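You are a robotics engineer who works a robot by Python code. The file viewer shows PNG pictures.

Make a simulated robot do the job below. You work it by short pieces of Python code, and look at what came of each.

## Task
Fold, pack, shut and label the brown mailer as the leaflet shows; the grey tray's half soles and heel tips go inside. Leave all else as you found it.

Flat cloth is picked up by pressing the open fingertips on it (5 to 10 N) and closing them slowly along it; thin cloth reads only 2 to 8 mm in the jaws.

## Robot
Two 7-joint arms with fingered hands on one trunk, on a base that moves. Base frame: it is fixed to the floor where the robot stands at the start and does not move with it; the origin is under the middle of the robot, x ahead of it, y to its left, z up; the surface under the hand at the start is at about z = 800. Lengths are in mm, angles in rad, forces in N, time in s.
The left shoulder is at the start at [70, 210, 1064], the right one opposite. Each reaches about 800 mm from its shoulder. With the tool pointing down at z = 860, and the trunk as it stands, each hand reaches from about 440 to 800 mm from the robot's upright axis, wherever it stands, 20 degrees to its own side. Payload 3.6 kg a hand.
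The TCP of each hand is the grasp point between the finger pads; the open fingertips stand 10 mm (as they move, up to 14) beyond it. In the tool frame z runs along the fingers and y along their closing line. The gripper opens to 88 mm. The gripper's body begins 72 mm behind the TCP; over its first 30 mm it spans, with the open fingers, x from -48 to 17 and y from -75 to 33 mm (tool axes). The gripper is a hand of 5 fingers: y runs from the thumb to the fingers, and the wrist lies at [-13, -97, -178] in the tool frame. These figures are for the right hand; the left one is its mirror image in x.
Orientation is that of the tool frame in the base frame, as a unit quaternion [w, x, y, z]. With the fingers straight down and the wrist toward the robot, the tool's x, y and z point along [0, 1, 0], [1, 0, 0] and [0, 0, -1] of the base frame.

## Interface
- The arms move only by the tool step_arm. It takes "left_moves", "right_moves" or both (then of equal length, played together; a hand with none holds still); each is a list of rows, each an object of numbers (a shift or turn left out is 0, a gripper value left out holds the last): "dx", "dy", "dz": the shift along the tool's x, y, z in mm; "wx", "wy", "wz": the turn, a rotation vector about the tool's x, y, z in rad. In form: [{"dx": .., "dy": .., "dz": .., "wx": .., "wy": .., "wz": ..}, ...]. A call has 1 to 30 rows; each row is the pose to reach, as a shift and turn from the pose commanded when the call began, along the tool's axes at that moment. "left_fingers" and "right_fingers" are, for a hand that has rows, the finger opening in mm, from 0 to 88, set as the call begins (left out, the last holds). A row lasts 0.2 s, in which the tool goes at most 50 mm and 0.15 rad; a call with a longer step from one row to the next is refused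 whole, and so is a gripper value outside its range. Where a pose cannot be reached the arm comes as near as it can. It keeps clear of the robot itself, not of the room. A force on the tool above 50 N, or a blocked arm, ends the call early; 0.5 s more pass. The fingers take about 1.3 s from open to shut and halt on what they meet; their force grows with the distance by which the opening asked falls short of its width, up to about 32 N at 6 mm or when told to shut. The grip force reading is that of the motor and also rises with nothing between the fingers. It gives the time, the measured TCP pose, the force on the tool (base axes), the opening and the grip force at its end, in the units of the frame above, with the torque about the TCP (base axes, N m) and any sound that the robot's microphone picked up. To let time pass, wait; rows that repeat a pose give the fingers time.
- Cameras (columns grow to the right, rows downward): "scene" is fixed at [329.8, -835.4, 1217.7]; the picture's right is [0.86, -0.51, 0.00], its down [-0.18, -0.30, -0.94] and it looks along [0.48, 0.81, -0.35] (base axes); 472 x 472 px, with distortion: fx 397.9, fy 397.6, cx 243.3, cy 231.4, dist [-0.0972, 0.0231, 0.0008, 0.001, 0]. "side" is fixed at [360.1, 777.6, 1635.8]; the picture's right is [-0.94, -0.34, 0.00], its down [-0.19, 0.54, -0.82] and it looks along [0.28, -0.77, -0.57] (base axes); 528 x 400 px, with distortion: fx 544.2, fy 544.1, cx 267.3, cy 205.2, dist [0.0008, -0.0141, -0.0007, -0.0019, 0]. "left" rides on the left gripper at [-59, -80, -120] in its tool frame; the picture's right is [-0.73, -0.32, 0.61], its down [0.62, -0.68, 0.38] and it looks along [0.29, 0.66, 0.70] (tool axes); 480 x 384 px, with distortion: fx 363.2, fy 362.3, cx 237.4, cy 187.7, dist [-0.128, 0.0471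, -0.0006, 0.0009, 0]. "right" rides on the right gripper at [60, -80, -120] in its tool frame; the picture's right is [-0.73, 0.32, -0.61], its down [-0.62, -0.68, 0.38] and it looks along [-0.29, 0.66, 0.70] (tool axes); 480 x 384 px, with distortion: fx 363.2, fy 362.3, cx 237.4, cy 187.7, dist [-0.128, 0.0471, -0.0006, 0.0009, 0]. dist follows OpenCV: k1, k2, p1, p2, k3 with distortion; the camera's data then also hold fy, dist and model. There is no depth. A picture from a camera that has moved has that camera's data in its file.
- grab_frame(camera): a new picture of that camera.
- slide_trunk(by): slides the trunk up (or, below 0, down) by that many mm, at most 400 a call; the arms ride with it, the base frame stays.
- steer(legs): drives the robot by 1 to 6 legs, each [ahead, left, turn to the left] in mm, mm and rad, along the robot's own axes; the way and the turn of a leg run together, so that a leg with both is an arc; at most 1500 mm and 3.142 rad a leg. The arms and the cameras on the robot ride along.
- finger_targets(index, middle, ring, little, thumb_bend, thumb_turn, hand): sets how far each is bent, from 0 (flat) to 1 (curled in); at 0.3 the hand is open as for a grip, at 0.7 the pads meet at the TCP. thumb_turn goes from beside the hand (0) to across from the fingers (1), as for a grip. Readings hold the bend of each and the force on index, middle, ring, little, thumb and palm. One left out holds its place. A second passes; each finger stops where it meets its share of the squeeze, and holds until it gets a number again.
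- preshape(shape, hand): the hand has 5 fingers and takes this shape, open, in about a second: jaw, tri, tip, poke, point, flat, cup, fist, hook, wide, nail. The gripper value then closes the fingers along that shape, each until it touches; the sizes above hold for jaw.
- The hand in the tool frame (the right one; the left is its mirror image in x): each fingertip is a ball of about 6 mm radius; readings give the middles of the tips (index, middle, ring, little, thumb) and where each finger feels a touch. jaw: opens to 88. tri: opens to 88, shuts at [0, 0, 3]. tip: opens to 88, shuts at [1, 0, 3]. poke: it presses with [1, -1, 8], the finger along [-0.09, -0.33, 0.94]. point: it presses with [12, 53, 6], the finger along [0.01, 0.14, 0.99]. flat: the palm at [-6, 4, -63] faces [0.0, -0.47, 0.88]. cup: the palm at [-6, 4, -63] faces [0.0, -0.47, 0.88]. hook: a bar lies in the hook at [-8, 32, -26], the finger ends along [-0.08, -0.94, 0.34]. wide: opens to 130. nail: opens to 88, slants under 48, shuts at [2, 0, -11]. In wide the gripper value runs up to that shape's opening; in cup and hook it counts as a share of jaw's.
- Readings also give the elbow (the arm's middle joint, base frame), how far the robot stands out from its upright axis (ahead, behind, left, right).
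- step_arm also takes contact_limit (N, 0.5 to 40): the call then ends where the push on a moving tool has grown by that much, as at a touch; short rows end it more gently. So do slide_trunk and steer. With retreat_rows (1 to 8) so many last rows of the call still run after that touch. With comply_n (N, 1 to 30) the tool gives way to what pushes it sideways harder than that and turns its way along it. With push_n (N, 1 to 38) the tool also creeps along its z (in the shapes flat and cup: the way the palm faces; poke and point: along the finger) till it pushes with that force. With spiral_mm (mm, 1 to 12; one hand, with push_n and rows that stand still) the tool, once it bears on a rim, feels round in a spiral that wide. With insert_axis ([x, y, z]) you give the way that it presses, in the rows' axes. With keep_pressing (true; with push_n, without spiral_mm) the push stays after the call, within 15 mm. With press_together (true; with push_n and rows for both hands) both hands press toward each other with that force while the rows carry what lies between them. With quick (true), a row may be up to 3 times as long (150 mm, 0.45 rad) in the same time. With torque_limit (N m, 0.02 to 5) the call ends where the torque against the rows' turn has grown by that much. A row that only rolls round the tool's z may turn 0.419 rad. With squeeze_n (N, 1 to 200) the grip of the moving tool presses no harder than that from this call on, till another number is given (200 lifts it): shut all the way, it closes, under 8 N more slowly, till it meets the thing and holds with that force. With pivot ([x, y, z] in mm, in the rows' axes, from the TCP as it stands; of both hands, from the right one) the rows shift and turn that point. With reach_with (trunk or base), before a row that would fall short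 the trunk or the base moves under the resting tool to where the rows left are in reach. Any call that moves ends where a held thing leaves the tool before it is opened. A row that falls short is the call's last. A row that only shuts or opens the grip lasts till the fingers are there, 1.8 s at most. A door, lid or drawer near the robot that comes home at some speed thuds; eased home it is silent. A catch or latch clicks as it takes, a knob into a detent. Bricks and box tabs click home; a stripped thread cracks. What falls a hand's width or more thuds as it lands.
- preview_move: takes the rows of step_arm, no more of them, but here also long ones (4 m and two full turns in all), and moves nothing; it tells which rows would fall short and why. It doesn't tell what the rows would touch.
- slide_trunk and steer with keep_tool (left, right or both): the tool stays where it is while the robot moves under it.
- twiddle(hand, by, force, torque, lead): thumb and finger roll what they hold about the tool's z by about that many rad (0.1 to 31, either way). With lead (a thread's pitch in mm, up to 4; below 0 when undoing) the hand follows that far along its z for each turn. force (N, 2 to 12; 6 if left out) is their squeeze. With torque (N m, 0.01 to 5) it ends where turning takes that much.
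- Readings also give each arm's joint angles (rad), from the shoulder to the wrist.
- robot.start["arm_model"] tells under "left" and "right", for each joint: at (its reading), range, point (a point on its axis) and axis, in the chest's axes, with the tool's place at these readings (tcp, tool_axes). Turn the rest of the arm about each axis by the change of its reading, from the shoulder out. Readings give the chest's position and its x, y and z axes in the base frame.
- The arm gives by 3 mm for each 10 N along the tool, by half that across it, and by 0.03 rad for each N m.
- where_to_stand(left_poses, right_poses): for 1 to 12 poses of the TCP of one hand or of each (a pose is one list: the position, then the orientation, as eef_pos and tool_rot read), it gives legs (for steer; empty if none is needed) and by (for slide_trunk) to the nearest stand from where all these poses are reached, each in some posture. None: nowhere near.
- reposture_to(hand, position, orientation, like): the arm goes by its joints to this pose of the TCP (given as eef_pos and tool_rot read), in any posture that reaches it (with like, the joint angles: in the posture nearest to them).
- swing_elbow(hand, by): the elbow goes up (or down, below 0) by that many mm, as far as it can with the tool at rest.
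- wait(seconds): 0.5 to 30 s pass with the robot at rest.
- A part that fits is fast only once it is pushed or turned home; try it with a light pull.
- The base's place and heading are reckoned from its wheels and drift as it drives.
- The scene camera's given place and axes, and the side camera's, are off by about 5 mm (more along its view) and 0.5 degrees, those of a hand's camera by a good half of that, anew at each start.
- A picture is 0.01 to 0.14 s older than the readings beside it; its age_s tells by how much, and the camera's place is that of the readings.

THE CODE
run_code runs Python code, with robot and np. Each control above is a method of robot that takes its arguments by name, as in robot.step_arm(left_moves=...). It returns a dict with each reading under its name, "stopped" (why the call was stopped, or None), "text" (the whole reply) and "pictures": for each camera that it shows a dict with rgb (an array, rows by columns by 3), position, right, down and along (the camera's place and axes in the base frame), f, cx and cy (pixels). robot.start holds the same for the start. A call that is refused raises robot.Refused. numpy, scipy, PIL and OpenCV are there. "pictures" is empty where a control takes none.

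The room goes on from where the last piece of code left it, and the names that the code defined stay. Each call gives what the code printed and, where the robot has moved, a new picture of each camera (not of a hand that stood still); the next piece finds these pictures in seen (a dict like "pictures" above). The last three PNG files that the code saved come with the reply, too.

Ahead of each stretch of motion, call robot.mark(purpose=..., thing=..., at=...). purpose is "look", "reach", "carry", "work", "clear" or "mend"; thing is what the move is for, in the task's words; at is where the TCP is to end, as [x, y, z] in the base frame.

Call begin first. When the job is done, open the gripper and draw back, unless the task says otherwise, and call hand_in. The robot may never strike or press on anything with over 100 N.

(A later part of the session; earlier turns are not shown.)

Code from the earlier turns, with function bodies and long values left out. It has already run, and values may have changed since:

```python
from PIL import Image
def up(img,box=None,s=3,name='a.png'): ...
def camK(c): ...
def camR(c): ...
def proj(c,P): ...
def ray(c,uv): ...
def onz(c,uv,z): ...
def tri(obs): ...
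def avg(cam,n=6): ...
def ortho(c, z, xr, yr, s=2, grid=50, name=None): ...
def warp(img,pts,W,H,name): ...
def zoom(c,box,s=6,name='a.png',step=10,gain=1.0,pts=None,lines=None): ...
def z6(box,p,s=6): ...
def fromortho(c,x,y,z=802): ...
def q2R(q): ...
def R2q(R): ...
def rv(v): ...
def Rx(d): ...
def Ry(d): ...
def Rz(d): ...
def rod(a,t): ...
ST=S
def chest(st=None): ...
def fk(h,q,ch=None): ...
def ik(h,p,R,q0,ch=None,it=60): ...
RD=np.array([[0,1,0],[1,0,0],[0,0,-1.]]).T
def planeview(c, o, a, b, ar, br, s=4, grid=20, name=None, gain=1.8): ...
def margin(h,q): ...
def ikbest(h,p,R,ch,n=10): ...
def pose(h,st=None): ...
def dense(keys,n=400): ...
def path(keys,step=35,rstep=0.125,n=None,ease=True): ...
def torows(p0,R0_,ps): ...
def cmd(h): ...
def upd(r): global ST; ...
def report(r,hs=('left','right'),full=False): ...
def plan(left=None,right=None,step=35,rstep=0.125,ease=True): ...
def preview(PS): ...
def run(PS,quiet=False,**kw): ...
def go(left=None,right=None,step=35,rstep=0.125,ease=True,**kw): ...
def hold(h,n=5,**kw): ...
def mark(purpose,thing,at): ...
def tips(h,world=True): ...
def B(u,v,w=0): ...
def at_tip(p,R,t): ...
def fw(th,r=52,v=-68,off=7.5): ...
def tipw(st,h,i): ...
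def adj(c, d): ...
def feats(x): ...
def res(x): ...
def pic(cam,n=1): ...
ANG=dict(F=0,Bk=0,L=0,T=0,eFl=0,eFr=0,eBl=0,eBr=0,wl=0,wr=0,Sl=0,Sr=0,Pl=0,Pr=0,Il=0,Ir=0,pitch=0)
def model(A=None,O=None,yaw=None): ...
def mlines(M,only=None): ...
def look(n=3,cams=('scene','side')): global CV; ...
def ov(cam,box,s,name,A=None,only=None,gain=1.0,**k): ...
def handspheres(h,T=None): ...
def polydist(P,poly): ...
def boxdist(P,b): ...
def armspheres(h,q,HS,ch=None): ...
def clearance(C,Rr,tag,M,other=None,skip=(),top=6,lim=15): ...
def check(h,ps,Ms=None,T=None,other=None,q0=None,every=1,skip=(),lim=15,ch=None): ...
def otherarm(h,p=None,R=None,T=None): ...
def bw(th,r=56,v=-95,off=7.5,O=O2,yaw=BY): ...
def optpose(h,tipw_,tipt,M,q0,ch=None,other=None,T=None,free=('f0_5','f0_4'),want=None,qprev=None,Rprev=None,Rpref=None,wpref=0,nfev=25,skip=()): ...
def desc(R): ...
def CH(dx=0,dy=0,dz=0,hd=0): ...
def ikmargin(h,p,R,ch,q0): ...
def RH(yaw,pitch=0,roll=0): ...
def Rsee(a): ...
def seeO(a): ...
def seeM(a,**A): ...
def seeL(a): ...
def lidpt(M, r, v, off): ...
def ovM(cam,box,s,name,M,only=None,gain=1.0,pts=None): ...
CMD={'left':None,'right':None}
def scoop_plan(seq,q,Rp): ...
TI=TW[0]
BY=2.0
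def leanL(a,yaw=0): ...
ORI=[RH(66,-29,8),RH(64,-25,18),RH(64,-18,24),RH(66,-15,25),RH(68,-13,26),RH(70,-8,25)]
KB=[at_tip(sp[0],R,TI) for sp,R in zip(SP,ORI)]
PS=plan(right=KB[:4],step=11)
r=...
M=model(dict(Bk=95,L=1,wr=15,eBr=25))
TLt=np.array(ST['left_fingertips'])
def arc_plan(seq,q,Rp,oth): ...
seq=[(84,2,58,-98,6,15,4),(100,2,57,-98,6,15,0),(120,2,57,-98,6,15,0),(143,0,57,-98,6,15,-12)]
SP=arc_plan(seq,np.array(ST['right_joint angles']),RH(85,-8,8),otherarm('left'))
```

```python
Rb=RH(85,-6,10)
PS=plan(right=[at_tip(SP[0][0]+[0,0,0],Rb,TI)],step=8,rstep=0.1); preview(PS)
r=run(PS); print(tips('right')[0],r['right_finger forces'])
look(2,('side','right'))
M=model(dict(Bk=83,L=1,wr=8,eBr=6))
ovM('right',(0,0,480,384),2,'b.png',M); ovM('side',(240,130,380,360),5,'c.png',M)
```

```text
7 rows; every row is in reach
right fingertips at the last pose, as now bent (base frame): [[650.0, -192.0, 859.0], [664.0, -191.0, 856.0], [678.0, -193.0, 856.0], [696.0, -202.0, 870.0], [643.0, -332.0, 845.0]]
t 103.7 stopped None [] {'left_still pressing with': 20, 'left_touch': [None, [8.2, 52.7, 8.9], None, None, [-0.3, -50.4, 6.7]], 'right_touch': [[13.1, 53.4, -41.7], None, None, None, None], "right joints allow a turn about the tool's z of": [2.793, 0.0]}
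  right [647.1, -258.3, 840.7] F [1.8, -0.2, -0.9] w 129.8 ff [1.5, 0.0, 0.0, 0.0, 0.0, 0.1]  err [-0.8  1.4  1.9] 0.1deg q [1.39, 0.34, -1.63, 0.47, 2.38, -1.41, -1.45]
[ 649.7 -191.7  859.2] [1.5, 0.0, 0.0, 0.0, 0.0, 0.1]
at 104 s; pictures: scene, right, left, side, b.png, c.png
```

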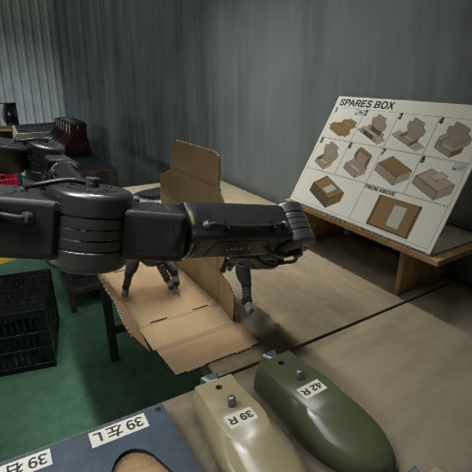

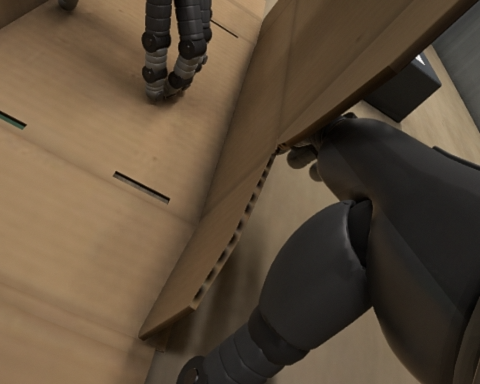

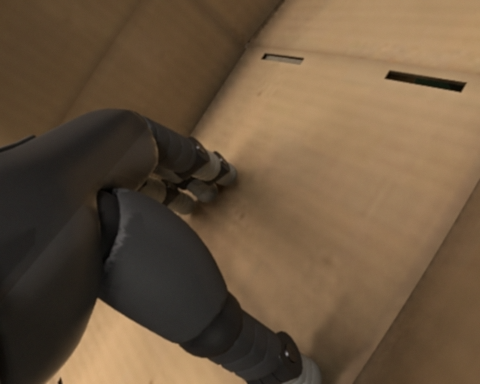

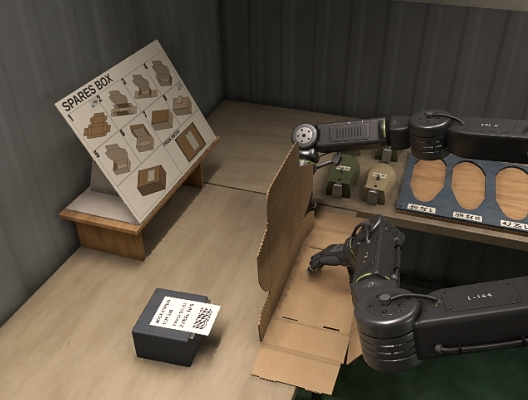

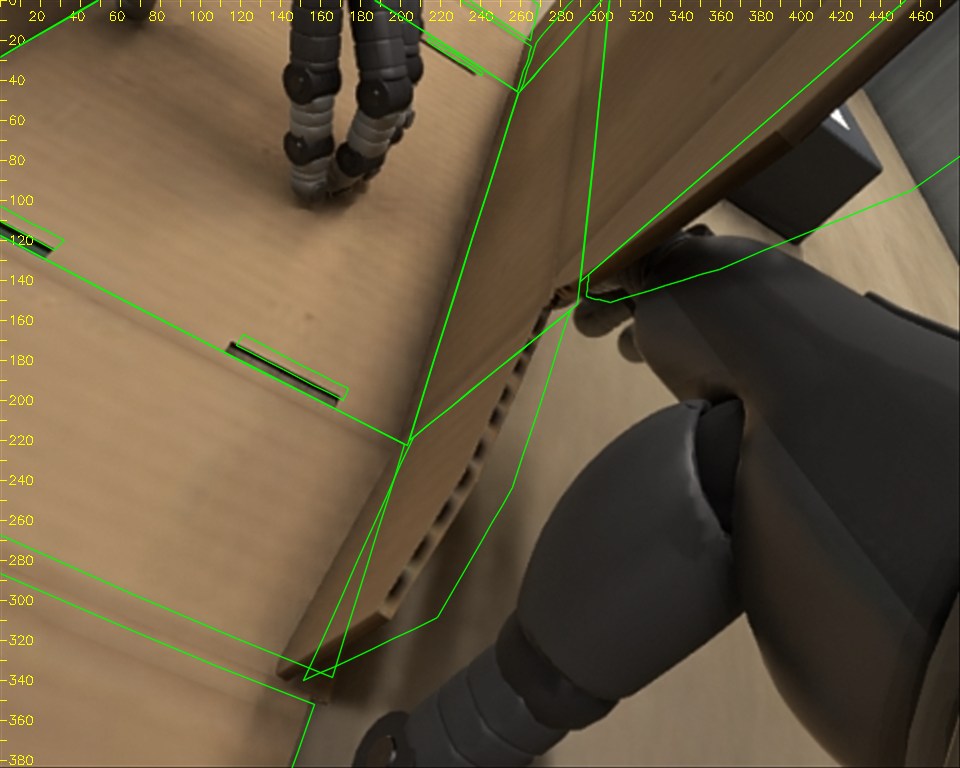

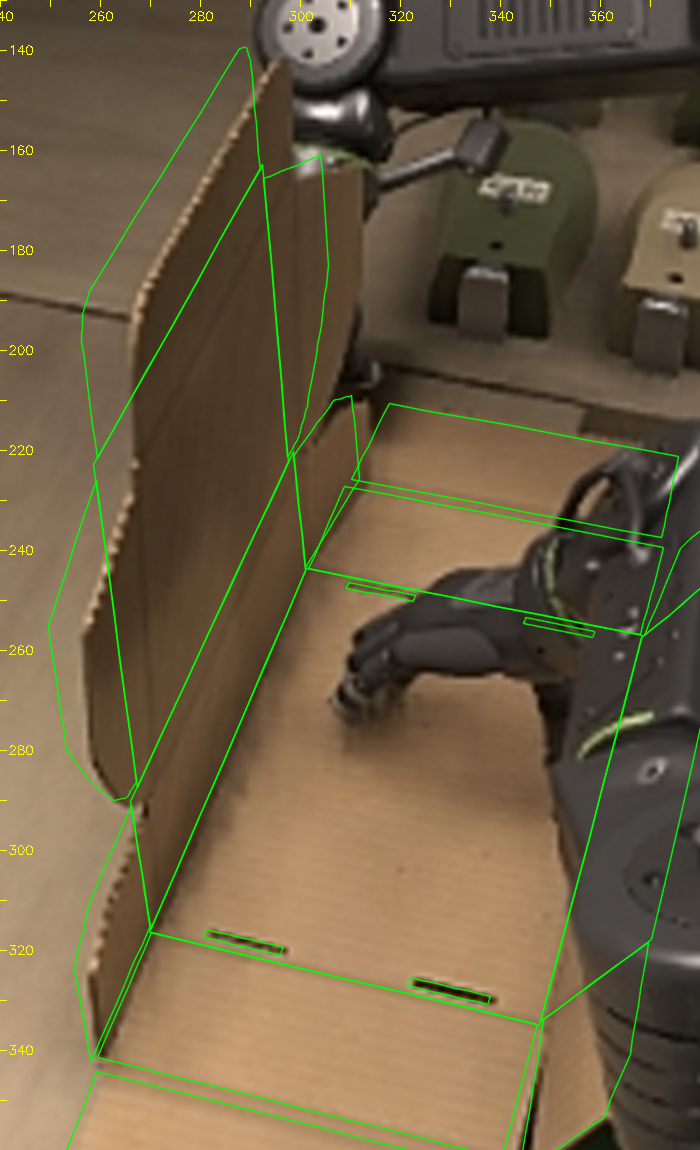

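```python
mark('work','mailer back wall',at_tip(SP[-1][0],Rb,TI)[0])
r=upd(robot.finger_targets(thumb_turn=0.55,thumb_bend=0.95,hand='left')); report(r,['left']); print(r['left_fingertips'],r['left_bend'])
CMD['left']=None
r=upd(robot.wait(seconds=0.8)); print(r['left_fingertips'],r['left_bend'],r['left_ft_force'])
pl,Rl_=pose('left'); tl=np.array(ST['left_fingertips'][1]); tw=pl+Rl_@tl
check('left',[leanL(a) for a in (12,22)],model(dict(Bk=87)),lim=8)
```

```text
t 105.2 stopped None [] {'left_mean force': [-5.94, 2.37, 19.63], 'left_touch': [None, [8.2, 53.8, 8.4], None, None, None], 'right_mean force': [1.71, -0.02, -0.57], 'right_touch': [[13.0, 54.2, -42.5], None, None, None, None]}
  left [530.0, -118.8, 812.0] F [-6.1, 1.9, 19.2] w 70.3 ff [0.0, 18.8, 0.0, 0.1, 0.0, 0.0]  q [1.33, 0.42, -1.71, 1.84, 0.64, -1.14, 1.28]
[[-5.4, 49.5, 1.8], [9.3, 50.4, 3.6], [23.5, 50.5, 0.3], [35.8, 48.3, -16.3], [-49.4, -23.3, -9.5]] [0.3, 0.3, 0.3, 0.31, 0.56, 0.64]
[[-5.4, 49.5, 1.8], [9.3, 50.4, 3.6], [23.5, 50.5, 0.3], [35.8, 48.3, -16.3], [-48.9, -23.2, -10.0]] [0.3, 0.3, 0.3, 0.31, 0.55, 0.61] [-5.6, 1.8, 18.7]
0 [ 531. -119.  801.] ik 0/0 m0.22 j6 [(-6.3, 'base', 'f4_5'), (3.5, 'table', 'f1_5')]
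1 [ 533. -119.  793.] ik 0/0 m0.16 j6 [(-11.8, 'F', 'flange'), (-3.4, 'base', 'f4_4'), (2.6, 'table', 'f0_5')]
at 106 s; pictures: scene, left, side
```

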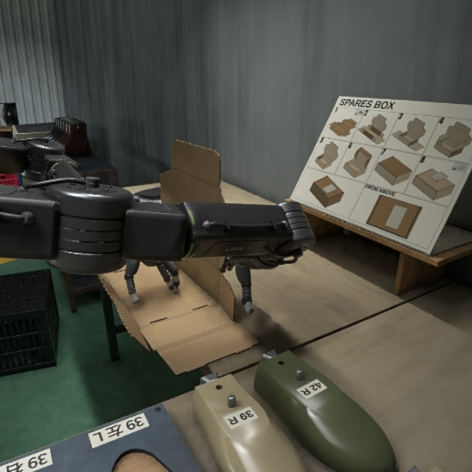

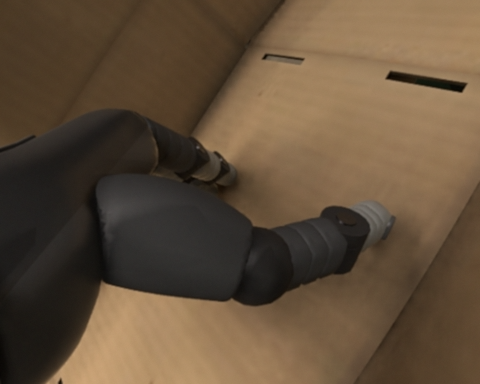

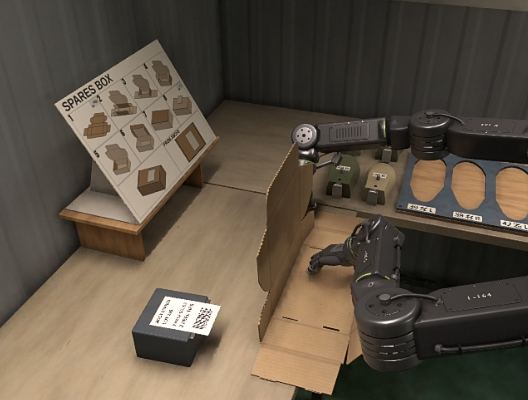

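```python
r=upd(robot.finger_targets(thumb_turn=0.45,thumb_bend=1.0,hand='left')); print(r['left_fingertips'],r['left_bend'],r['left_ft_force'],r['left_finger forces'])
pl,Rl_=pose('left'); tl=np.array(ST['left_fingertips'][1]); tw=pl+Rl_@tl
check('left',[leanL(a) for a in (12,22)],model(dict(Bk=87)),lim=8)
for a in (12,22): p,R=leanL(a); print(p+np.array(ST['left_fingertips'])@R.T)
```

```text
[[-5.4, 49.5, 1.8], [9.3, 50.4, 3.6], [23.5, 50.5, 0.3], [37.4, 48.0, -15.1], [-28.1, 29.8, -32.6]] [0.3, 0.3, 0.3, 0.3, 1.0, 0.31] [-5.2, 3.4, 19.6] [0.1, 18.9, 0.1, 0.0, 0.0, 0.1]
0 [ 531. -119.  801.] ik 0/0 m0.22 j6 [(-0.5, 'base', 'f1_5'), (3.5, 'table', 'f1_5')]
1 [ 533. -119.  793.] ik 0/0 m0.16 j6 [(-11.8, 'F', 'flange'), (-1.4, 'base', 'f0_5'), (2.6, 'table', 'f0_5')]
[[ 573.8 -142.   809.7]
 [ 580.3 -128.7  809.4]
 [ 584.8 -115.6  813.8]
 [ 584.  -101.7  829.4]
 [ 540.  -155.8  837.1]]
[[ 573.8 -142.   808.5]
 [ 580.3 -128.7  809.4]
 [ 584.  -115.6  814.6]
 [ 580.5 -101.8  829.9]
 [ 535.8 -155.9  829.6]]
at 107 s; pictures: scene, left, side
```

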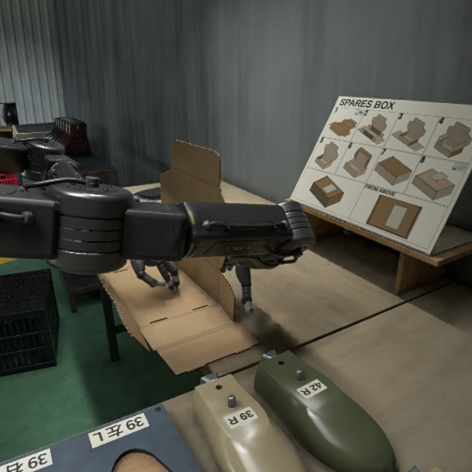

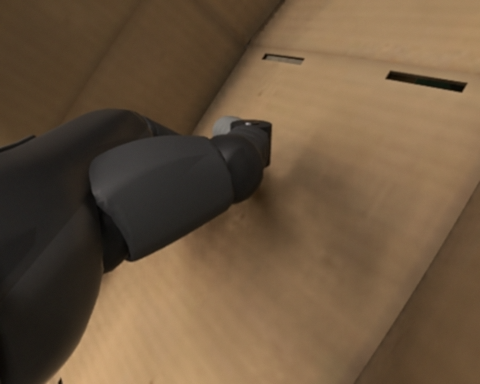

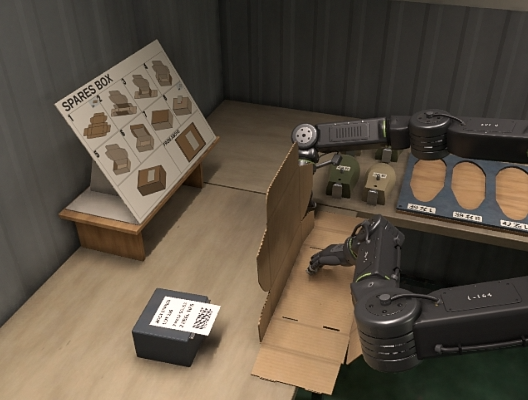

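```python
r=run({'left':[leanL(a) for a in (3,8,13,18,21,22)]},push_n=17,keep_pressing=True); print(tips('left')[:2])
def bwp(th,r=57,v=-98,off=6): return lidpt(model(dict(Bk=th)),r,v,off)
PS=plan(right=[at_tip(bwp(t),R,TI) for t,R in ((100,RH(84,-7,10)),(115,RH(82,-8,11)),(130,RH(81,-8,11)),(144,RH(80,-8,11)))],step=7)
preview(PS)
r=run(PS,contact_limit=16)
print(r['left_ft_force'],tips('left')[1],tips('right')[0],r['right_finger forces'],r['right_ft_force'])
look(2,('scene','side','right'))
M=model(dict(Bk=140,L=0,wr=10,F=45,eBl=-15,eBr=-15))
ovM('right',(0,0,480,384),2,'b.png',M); ovM('side',(220,130,440,400),4,'c.png',M); ovM('scene',(0,140,300,400),3.5,'a.png',M)
```

```text
t 108.7 stopped None [] {'left_still pressing with': 17, 'left_touch': [[-5.0, 49.8, 5.5], [7.4, 53.7, 8.1], None, None, None], 'right_touch': [[13.9, 54.1, -42.6], None, None, None, None], "left joints allow a turn about the tool's z of": [1.396, -0.175]}
  left [531.6, -119.7, 791.9] F [-0.8, 0.8, 6.6] w 31.1 ff [4.8, 1.3, 0.0, 0.0, 0.0, 0.0]  q [1.2, 0.42, -1.81, 1.93, 0.06, -1.26, 1.47]
[[ 575.5 -143.9  807.3]
 [ 583.1 -131.5  808.4]]
11 rows; every row is in reach
right fingertips at the last pose, as now bent (base frame): [[595.0, -193.0, 842.0], [609.0, -194.0, 838.0], [623.0, -197.0, 839.0], [640.0, -208.0, 851.0], [576.0, -332.0, 822.0]]
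t 112.1 stopped None [] {'left_still pressing with': 17, 'left_touch': [[-4.8, 51.3, 3.9], [9.7, 55.8, 7.1], None, None, None], 'right_touch': [[8.2, 71.2, -9.2], None, None, None, None], "right joints allow a turn about the tool's z of": [0.698, -0.349]}
  right [586.6, -261.5, 821.9] F [3.1, -0.8, 3.4] w 129.9 ff [5.5, 0.0, 0.1, 0.0, 0.0, 0.0]  err [ 0.  -1.3  2.8] 0.6deg q [1.33, 0.7, -1.61, 1.14, 2.33, -1.08, -1.21]
[-5.9, 2.1, 14.1] [ 586.9 -133.   807.9] [ 595.8 -192.3  846.9] [5.5, 0.0, 0.1, 0.0, 0.0, 0.0] [3.1, -0.8, 3.4]
at 112 s; pictures: scene, right, left, side, b.png, c.png, a.png
```

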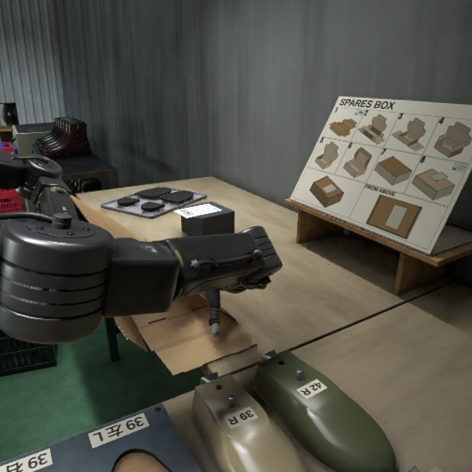

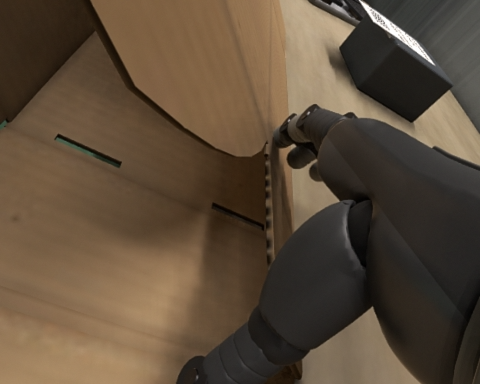

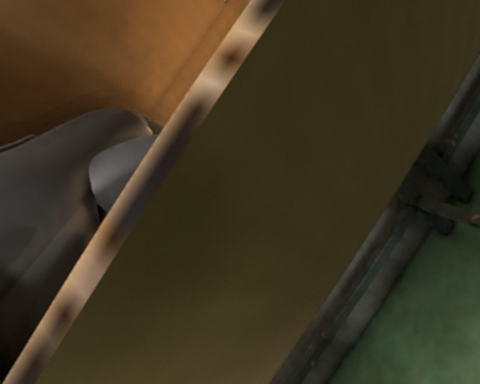

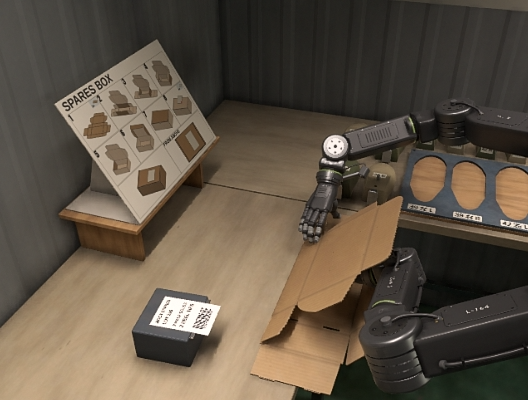

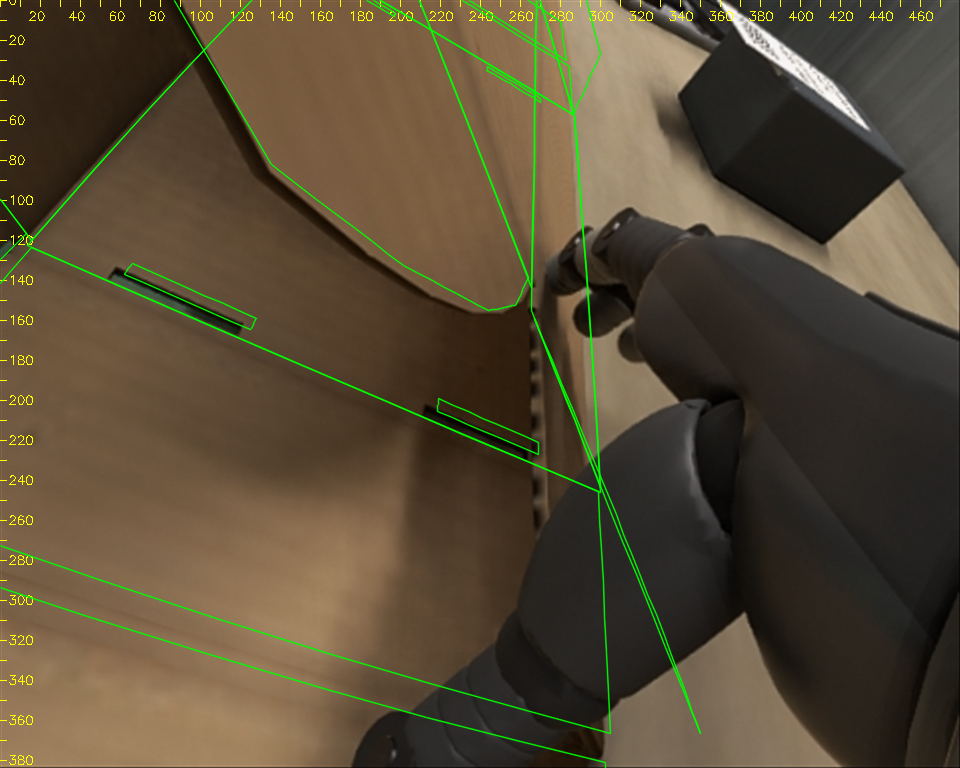

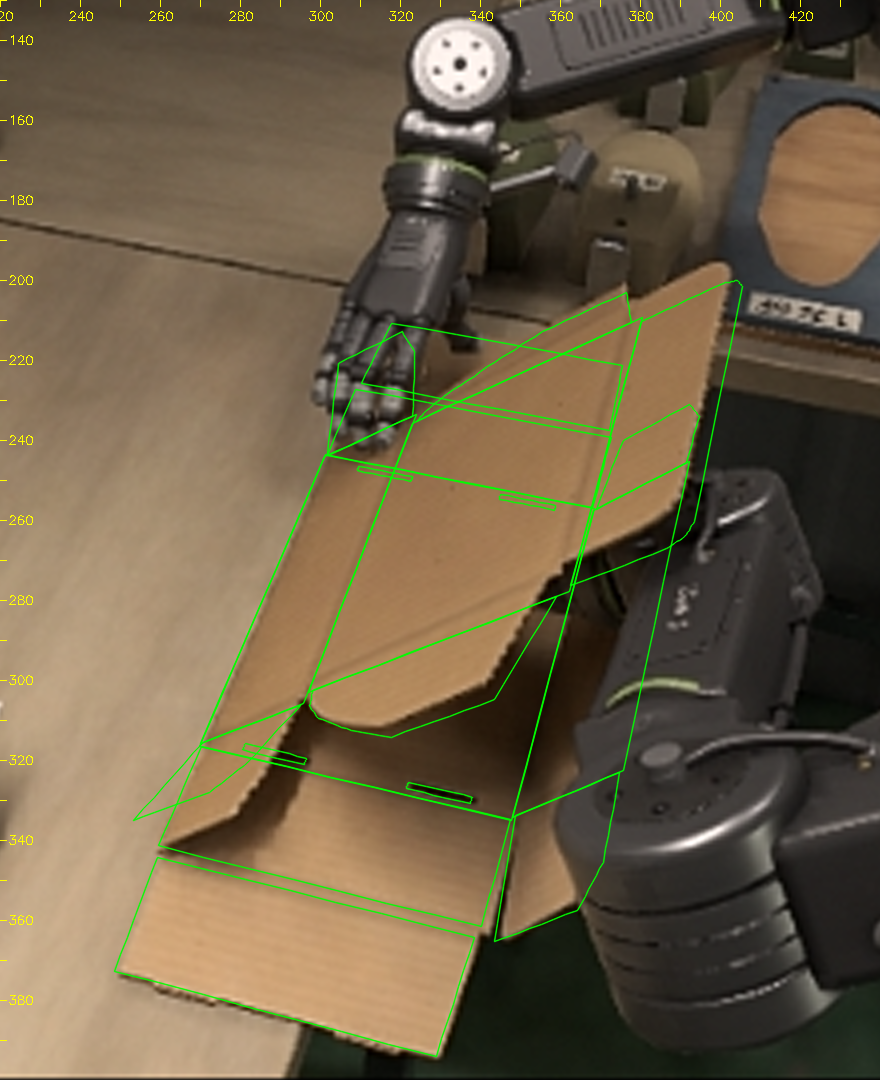

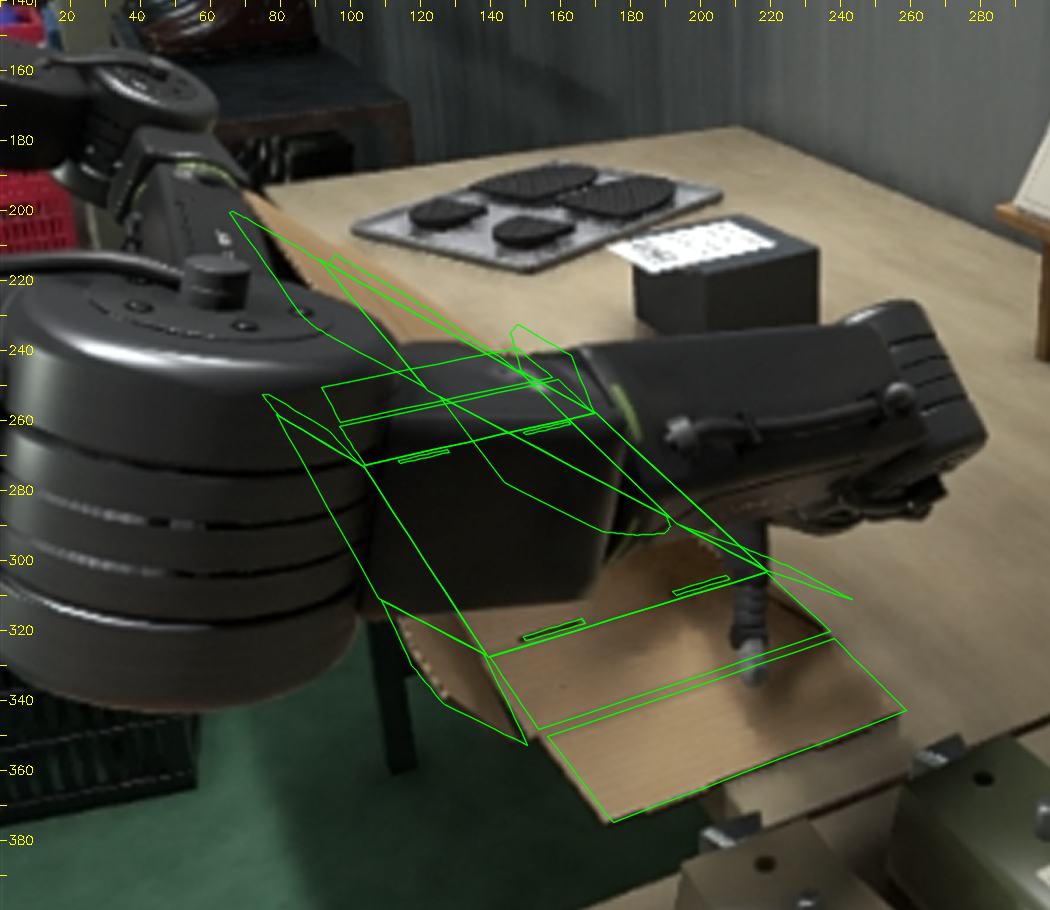

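```python
mark('clear','mailer back wall',at_tip(bwp(52),RH(75,-12,0),TI)[0])
PS=plan(right=[at_tip(bwp(t,r=r_,v=v),R,TI) for t,r_,v,R in ((120,57,-98,RH(81,-8,11)),(100,57,-98,RH(82,-8,10)),(80,58,-100,RH(80,-10,8)),(60,60,-104,RH(74,-13,2)),(46,62,-108,RH(70,-10,-4)))],step=12)
preview(PS); check('right',PS['right'][-3:],model(dict(Bk=62)),lim=8)
r=run(PS); print(r['right_finger forces'])
p,R=pose('left'); tl=np.array(ST['left_fingertips'][1]); tw=p+R@tl+[-3,0,0]; Rl_=Rz(-22)@RD; CMD['left']=None
r=run({'left':[leanL(a) for a in (20,15,10,5,3)]},push_n=12,keep_pressing=True); print(tips('left'))
look(2,('scene','side','right'))
M=model(dict(Bk=65,L=0,wr=10,F=50))
ovM('right',(0,0,480,384),2,'b.png',M); ovM('side',(200,110,420,400),4,'c.png',M); ovM('scene',(40,110,340,400),3.5,'a.png',M)
```

```text
10 rows; every row is in reach
right fingertips at the last pose, as now bent (base frame): [[686.0, -198.0, 843.0], [699.0, -204.0, 842.0], [712.0, -209.0, 846.0], [723.0, -223.0, 862.0], [643.0, -333.0, 818.0]]
0 [ 659. -260.  824.] ik 0/0 m0.37 j6 [(-8.4, 'wr', 'f1_2'), (-8.0, 'Bk', 'f0_4'), (-6.2, 'L', 'f0_4'), (1.5, 'eBr', 'f0_3')]
1 [ 666. -263.  819.] ik 0/0 m0.53 j6 [(-9.0, 'wr', 'f1_1'), (-3.9, 'Bk', 'f0_3'), (-1.7, 'eBr', 'f0_3'), (-0.9, 'L', 'f0_3')]
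2 [ 669. -265.  818.] ik 0/0 m0.60 j6 [(-6.6, 'wr', 'f0_2'), (-0.7, 'Bk', 'f0_3'), (0.3, 'eBr', 'f0_3'), (2.4, 'L', 'f0_3')]
t 115.6 stopped None [] {'left_still pressing with': 17, 'left_touch': [[-4.7, 53.1, 2.6], [8.5, 58.3, 8.0], None, None, None], 'right_touch': [[13.9, 34.2, -64.7], None, None, None, None], "right joints allow a turn about the tool's z of": [0.524, -0.524]}
  right [668.9, -263.9, 817.8] F [0.6, 0.3, -1.4] w 129.9 ff [0.7, 0.1, 0.0, 0.1, 0.1, 0.0]  err [-0.1  1.1  0.2] 0.1deg q [1.34, 0.63, -1.64, 1.02, 2.29, -0.79, -1.25]
[0.7, 0.1, 0.0, 0.1, 0.1, 0.0]
t 117.1 stopped None [] {'left_still pressing with': 12, 'left_touch': [[-5.9, 52.1, 4.5], [7.4, 63.1, 6.2], None, None, None], 'right_touch': [[13.4, 34.0, -65.6], None, None, None, None], "left joints allow a turn about the tool's z of": [0.873, -1.92]}
  left [531.0, -120.6, 805.3] F [-6.1, 2.3, 24.5] w 31.4 ff [2.6, 21.3, 0.1, 0.1, 0.0, 0.0]  q [1.27, 0.42, -1.7, 1.85, 0.53, -1.16, 1.29]
[[ 577.4 -144.9  807.3]
 [ 589.4 -133.7  808.6]
 [ 586.5 -117.6  809.4]
 [ 586.7 -103.9  825.2]
 [ 547.  -157.1  840.4]]
at 117 s; pictures: scene, right, left, side, b.png, c.png, a.png
```

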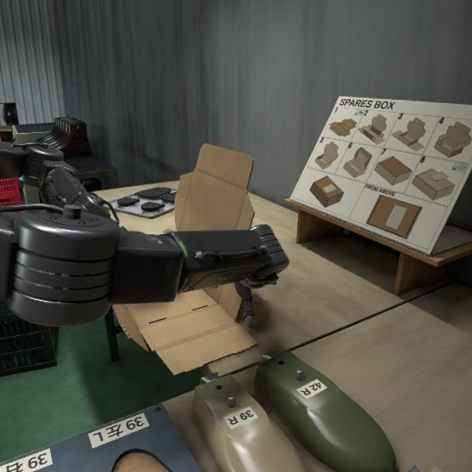

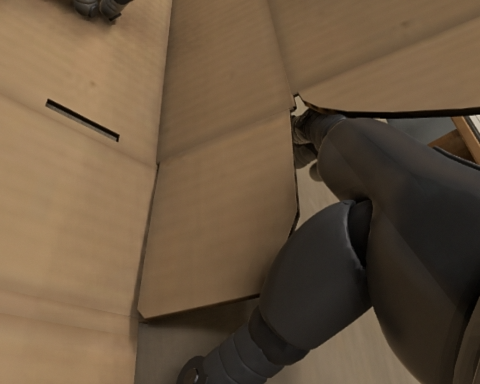

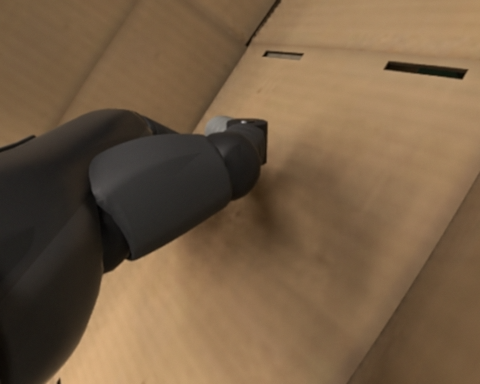

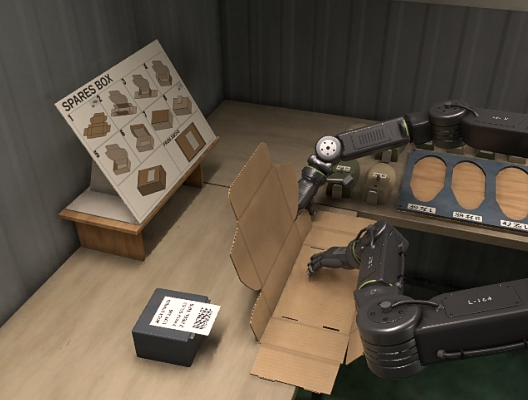

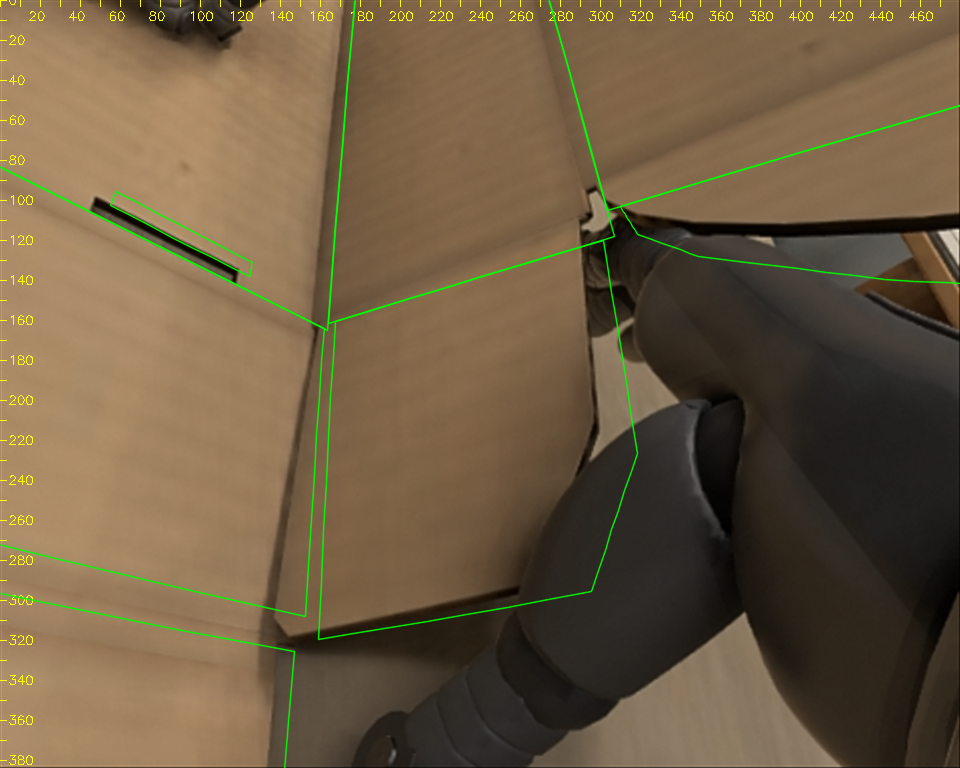

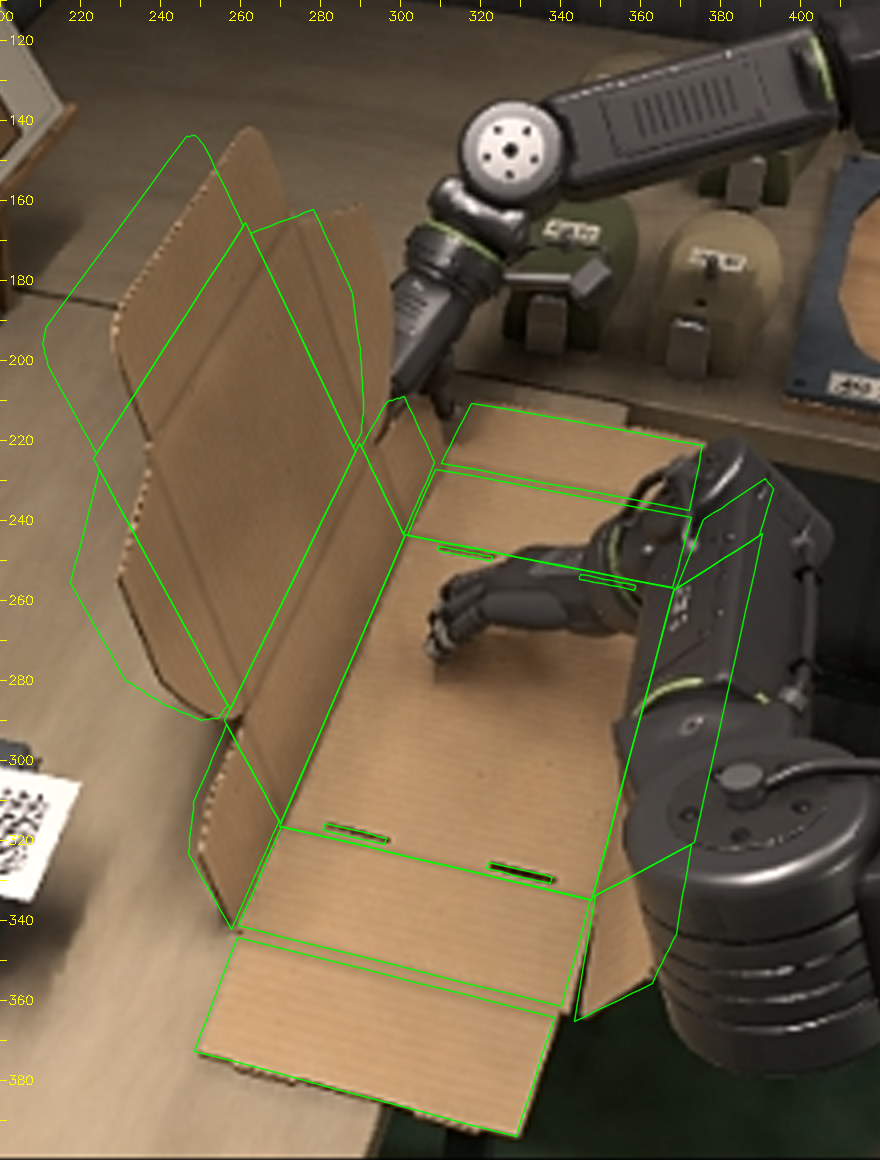

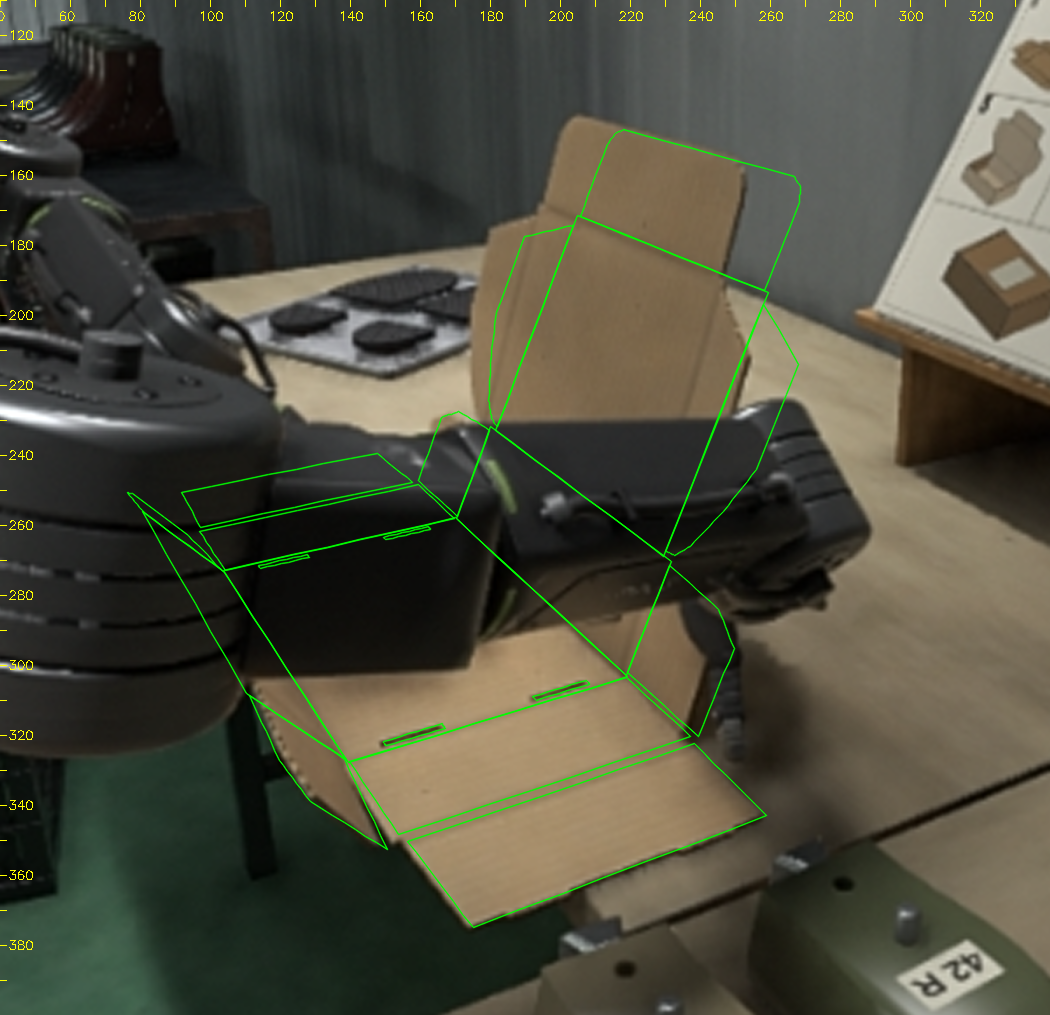

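```python
ANG.update(Bk=60,L=2,wr=8,eBr=3,F=50)
TW=np.array([[4.9,70.8,-13.1],[-8.9,70.6,-10.9],[-22.7,70.7,-14.6],[-39.1,64.9,-31.3],[-0.2,-70.4,-13.1]]); TI=TW[0]
def touch(h,poly,nrm,p,R,T=None,rng_=60):
    # slide the hand along -nrm (nrm points from the panel to the hand) until it touches poly
    C,Rr,tag=handspheres(h,T); nrm=np.array(nrm)/np.linalg.norm(nrm); s=rng_
    for _ in range(80):
        d=polydist(p+s*nrm+C@R.T,poly)-1.5-Rr; m=d.min()
        if m<0.15 or s<-rng_: break
        s-=max(m*0.9,0.1)
    return (p+s*nrm,R),tag[d.argmin()]
def fwkey(th,R,r_=50,v=-72):
    t=np.radians(th); P=model(dict(F=th))['F']; n=Rz(BY)@np.array([-np.sin(t),0,-np.cos(t)])
    p=at_tip(fw(th,r=r_,v=v),R,TW[2])[0]
    k,tg=touch('right',P,n,p,R,TW); print(th,tg,k[0]+k[1]@TW[2]); return k
Rf=RH(52,12,-8)
KF=[fwkey(t,Rf,r_) for t,r_ in ((44,52),(65,50),(85,50),(105,50),(125,52),(141,54))]
TLn=np.array([[-5.4,49.5,1.8],[9.3,52,3],[23.5,50.5,0.3],[37.4,48,-15.1],[-28.1,29.8,-32.6]])
RLh=Rz(-22)@Ry(-3)@RD
holdL=at_tip(B(110,25,6),RLh,TLn[1])
keysR=[at_tip((692,-255,850),RH(68,2,-5),TI),at_tip((680,-305,885),RH(62,10,-6),TI),at_tip((570,-300,935),RH(56,12,-8),TI),at_tip((440,-235,915),Rf,TI),(KF[0][0]+[-10,0,22],Rf),KF[0]]
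PS=plan(right=keysR,step=40); n=len(PS['right'])
check('right',PS['right'],other=otherarm('left',*holdL,T=TLn),lim=12)
check('right',KF,[model(dict(F=t)) for t in (44,65,85,105,125,141)],other=otherarm('left',*holdL,T=TLn),lim=12)
check('left',[holdL],model(dict(F=143)),T=TLn)
preview({'right':PS['right']+KF})
```

```text
44 f3_4 [ 413.5 -173.1  814.6]
65 f3_5 [ 430.6 -172.5  837.1]
85 f3_5 [ 450.6 -171.8  850.2]
105 f3_5 [ 474.9 -170.9  853.4]
125 f2_5 [ 496.7 -170.1  849.3]
141 f2_5 [ 510.2 -169.7  842.5]
0 [ 670. -283.  822.] ik 0/0 m0.58 j6 [(0.8, 'wr', 'f0_2'), (2.6, 'eBr', 'f0_3'), (8.5, 'Bk', 'f0_4')]
1 [ 671. -315.  836.] ik 0/0 m0.52 j6 [(9.6, 'eBr', 'f0_4')]
2 [ 667. -347.  856.] ik 0/0 m0.48 j6 []
3 [ 654. -371.  882.] ik 0/0 m0.45 j6 []
4 [ 625. -370.  907.] ik 0/0 m0.47 j6 []
5 [ 590. -368.  925.] ik 0/0 m0.47 j6 []
6 [ 553. -365.  936.] ik 0/0 m0.46 j6 []
7 [ 515. -359.  937.] ik 0/0 m0.45 j6 []
8 [ 479. -345.  934.] ik 0/0 m0.41 j4 []
9 [ 445. -327.  929.] ik 0/0 m0.26 j4 []
10 [ 413. -306.  922.] ik 0/0 m0.13 j4 []
11 [ 386. -281.  909.] ik 2/0 m0.03 j4 []
12 [ 366. -254.  890.] ik 15/2 m0.03 j4 []
13 [ 350. -230.  864.] ik 20/2 m0.03 j4 [(-4.6, 'F', 'f2_5')]
14 [ 343. -218.  829.] ik 15/1 m0.03 j4 [(-1.6, 'F', 'f3_4')]
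15 [ 353. -218.  812.] ik 3/0 m0.03 j4 [(5.5, 'F', 'f3_3')]
0 [ 353. -218.  812.] ik 3/0 m0.03 j4 [(-0.5, 'F', 'f3_3')]
1 [ 370. -217.  835.] ik 0/0 m0.04 j4 [(0.6, 'F', 'f3_5')]
2 [ 390. -217.  848.] ik 0/0 m0.09 j4 [(0.6, 'F', 'f3_5')]
3 [ 414. -216.  851.] ik 0/0 m0.18 j4 [(0.6, 'F', 'f3_5')]
4 [ 436. -215.  847.] ik 0/0 m0.26 j4 [(0.6, 'F', 'f2_5')]
5 [ 449. -214.  840.] ik 0/0 m0.32 j4 [(0.6, 'F', 'f2_5')]
0 [528. -59. 809.] ik 0/0 m0.35 j6 [(-4.3, 'F', 'f4_3'), (-0.9, 'base', 'f1_5'), (3.1, 'table', 'f1_5')]
22 rows; right hand would fall short: row 13, 14, 15, 16 (row 13: joint 4 at its end (1 is at the shoulder); short by 35.0 mm and 0.0 rad; another posture of the arm reaches the last pose; with reach_with the robot looks for a place from which the rows are in reach)
right fingertips at the last pose, as now bent (base frame): [[488.0, -154.0, 837.0], [499.0, -162.0, 837.0], [510.0, -170.0, 842.0], [520.0, -180.0, 862.0], [406.0, -266.0, 868.0]]
at 117 s; pictures: scene, side
```

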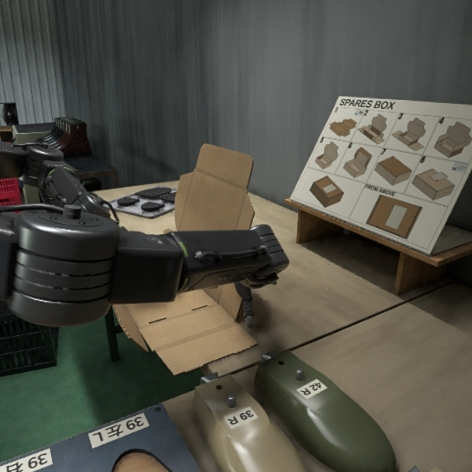

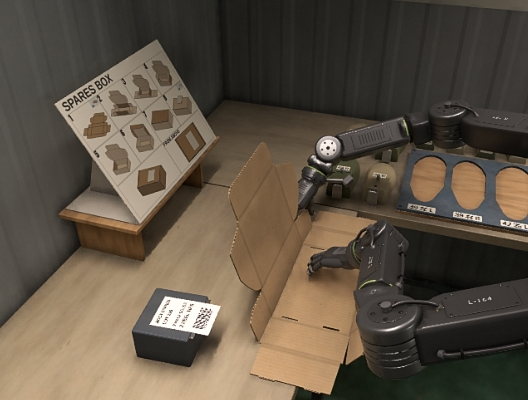

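```python
import inspect
look(3,('scene','side','left','right'))
Image.fromarray(CV['scene']['rgb']).resize((944,944),Image.BICUBIC).save('a.png')
Image.fromarray(CV['side']['rgb']).resize((1056,800),Image.BICUBIC).save('b.png')
Image.fromarray(np.hstack([CV['left']['rgb'],CV['right']['rgb']])).resize((1440,576),Image.BICUBIC).save('c.png')
```

```text
at 117 s; pictures: a.png, b.png, c.png
```

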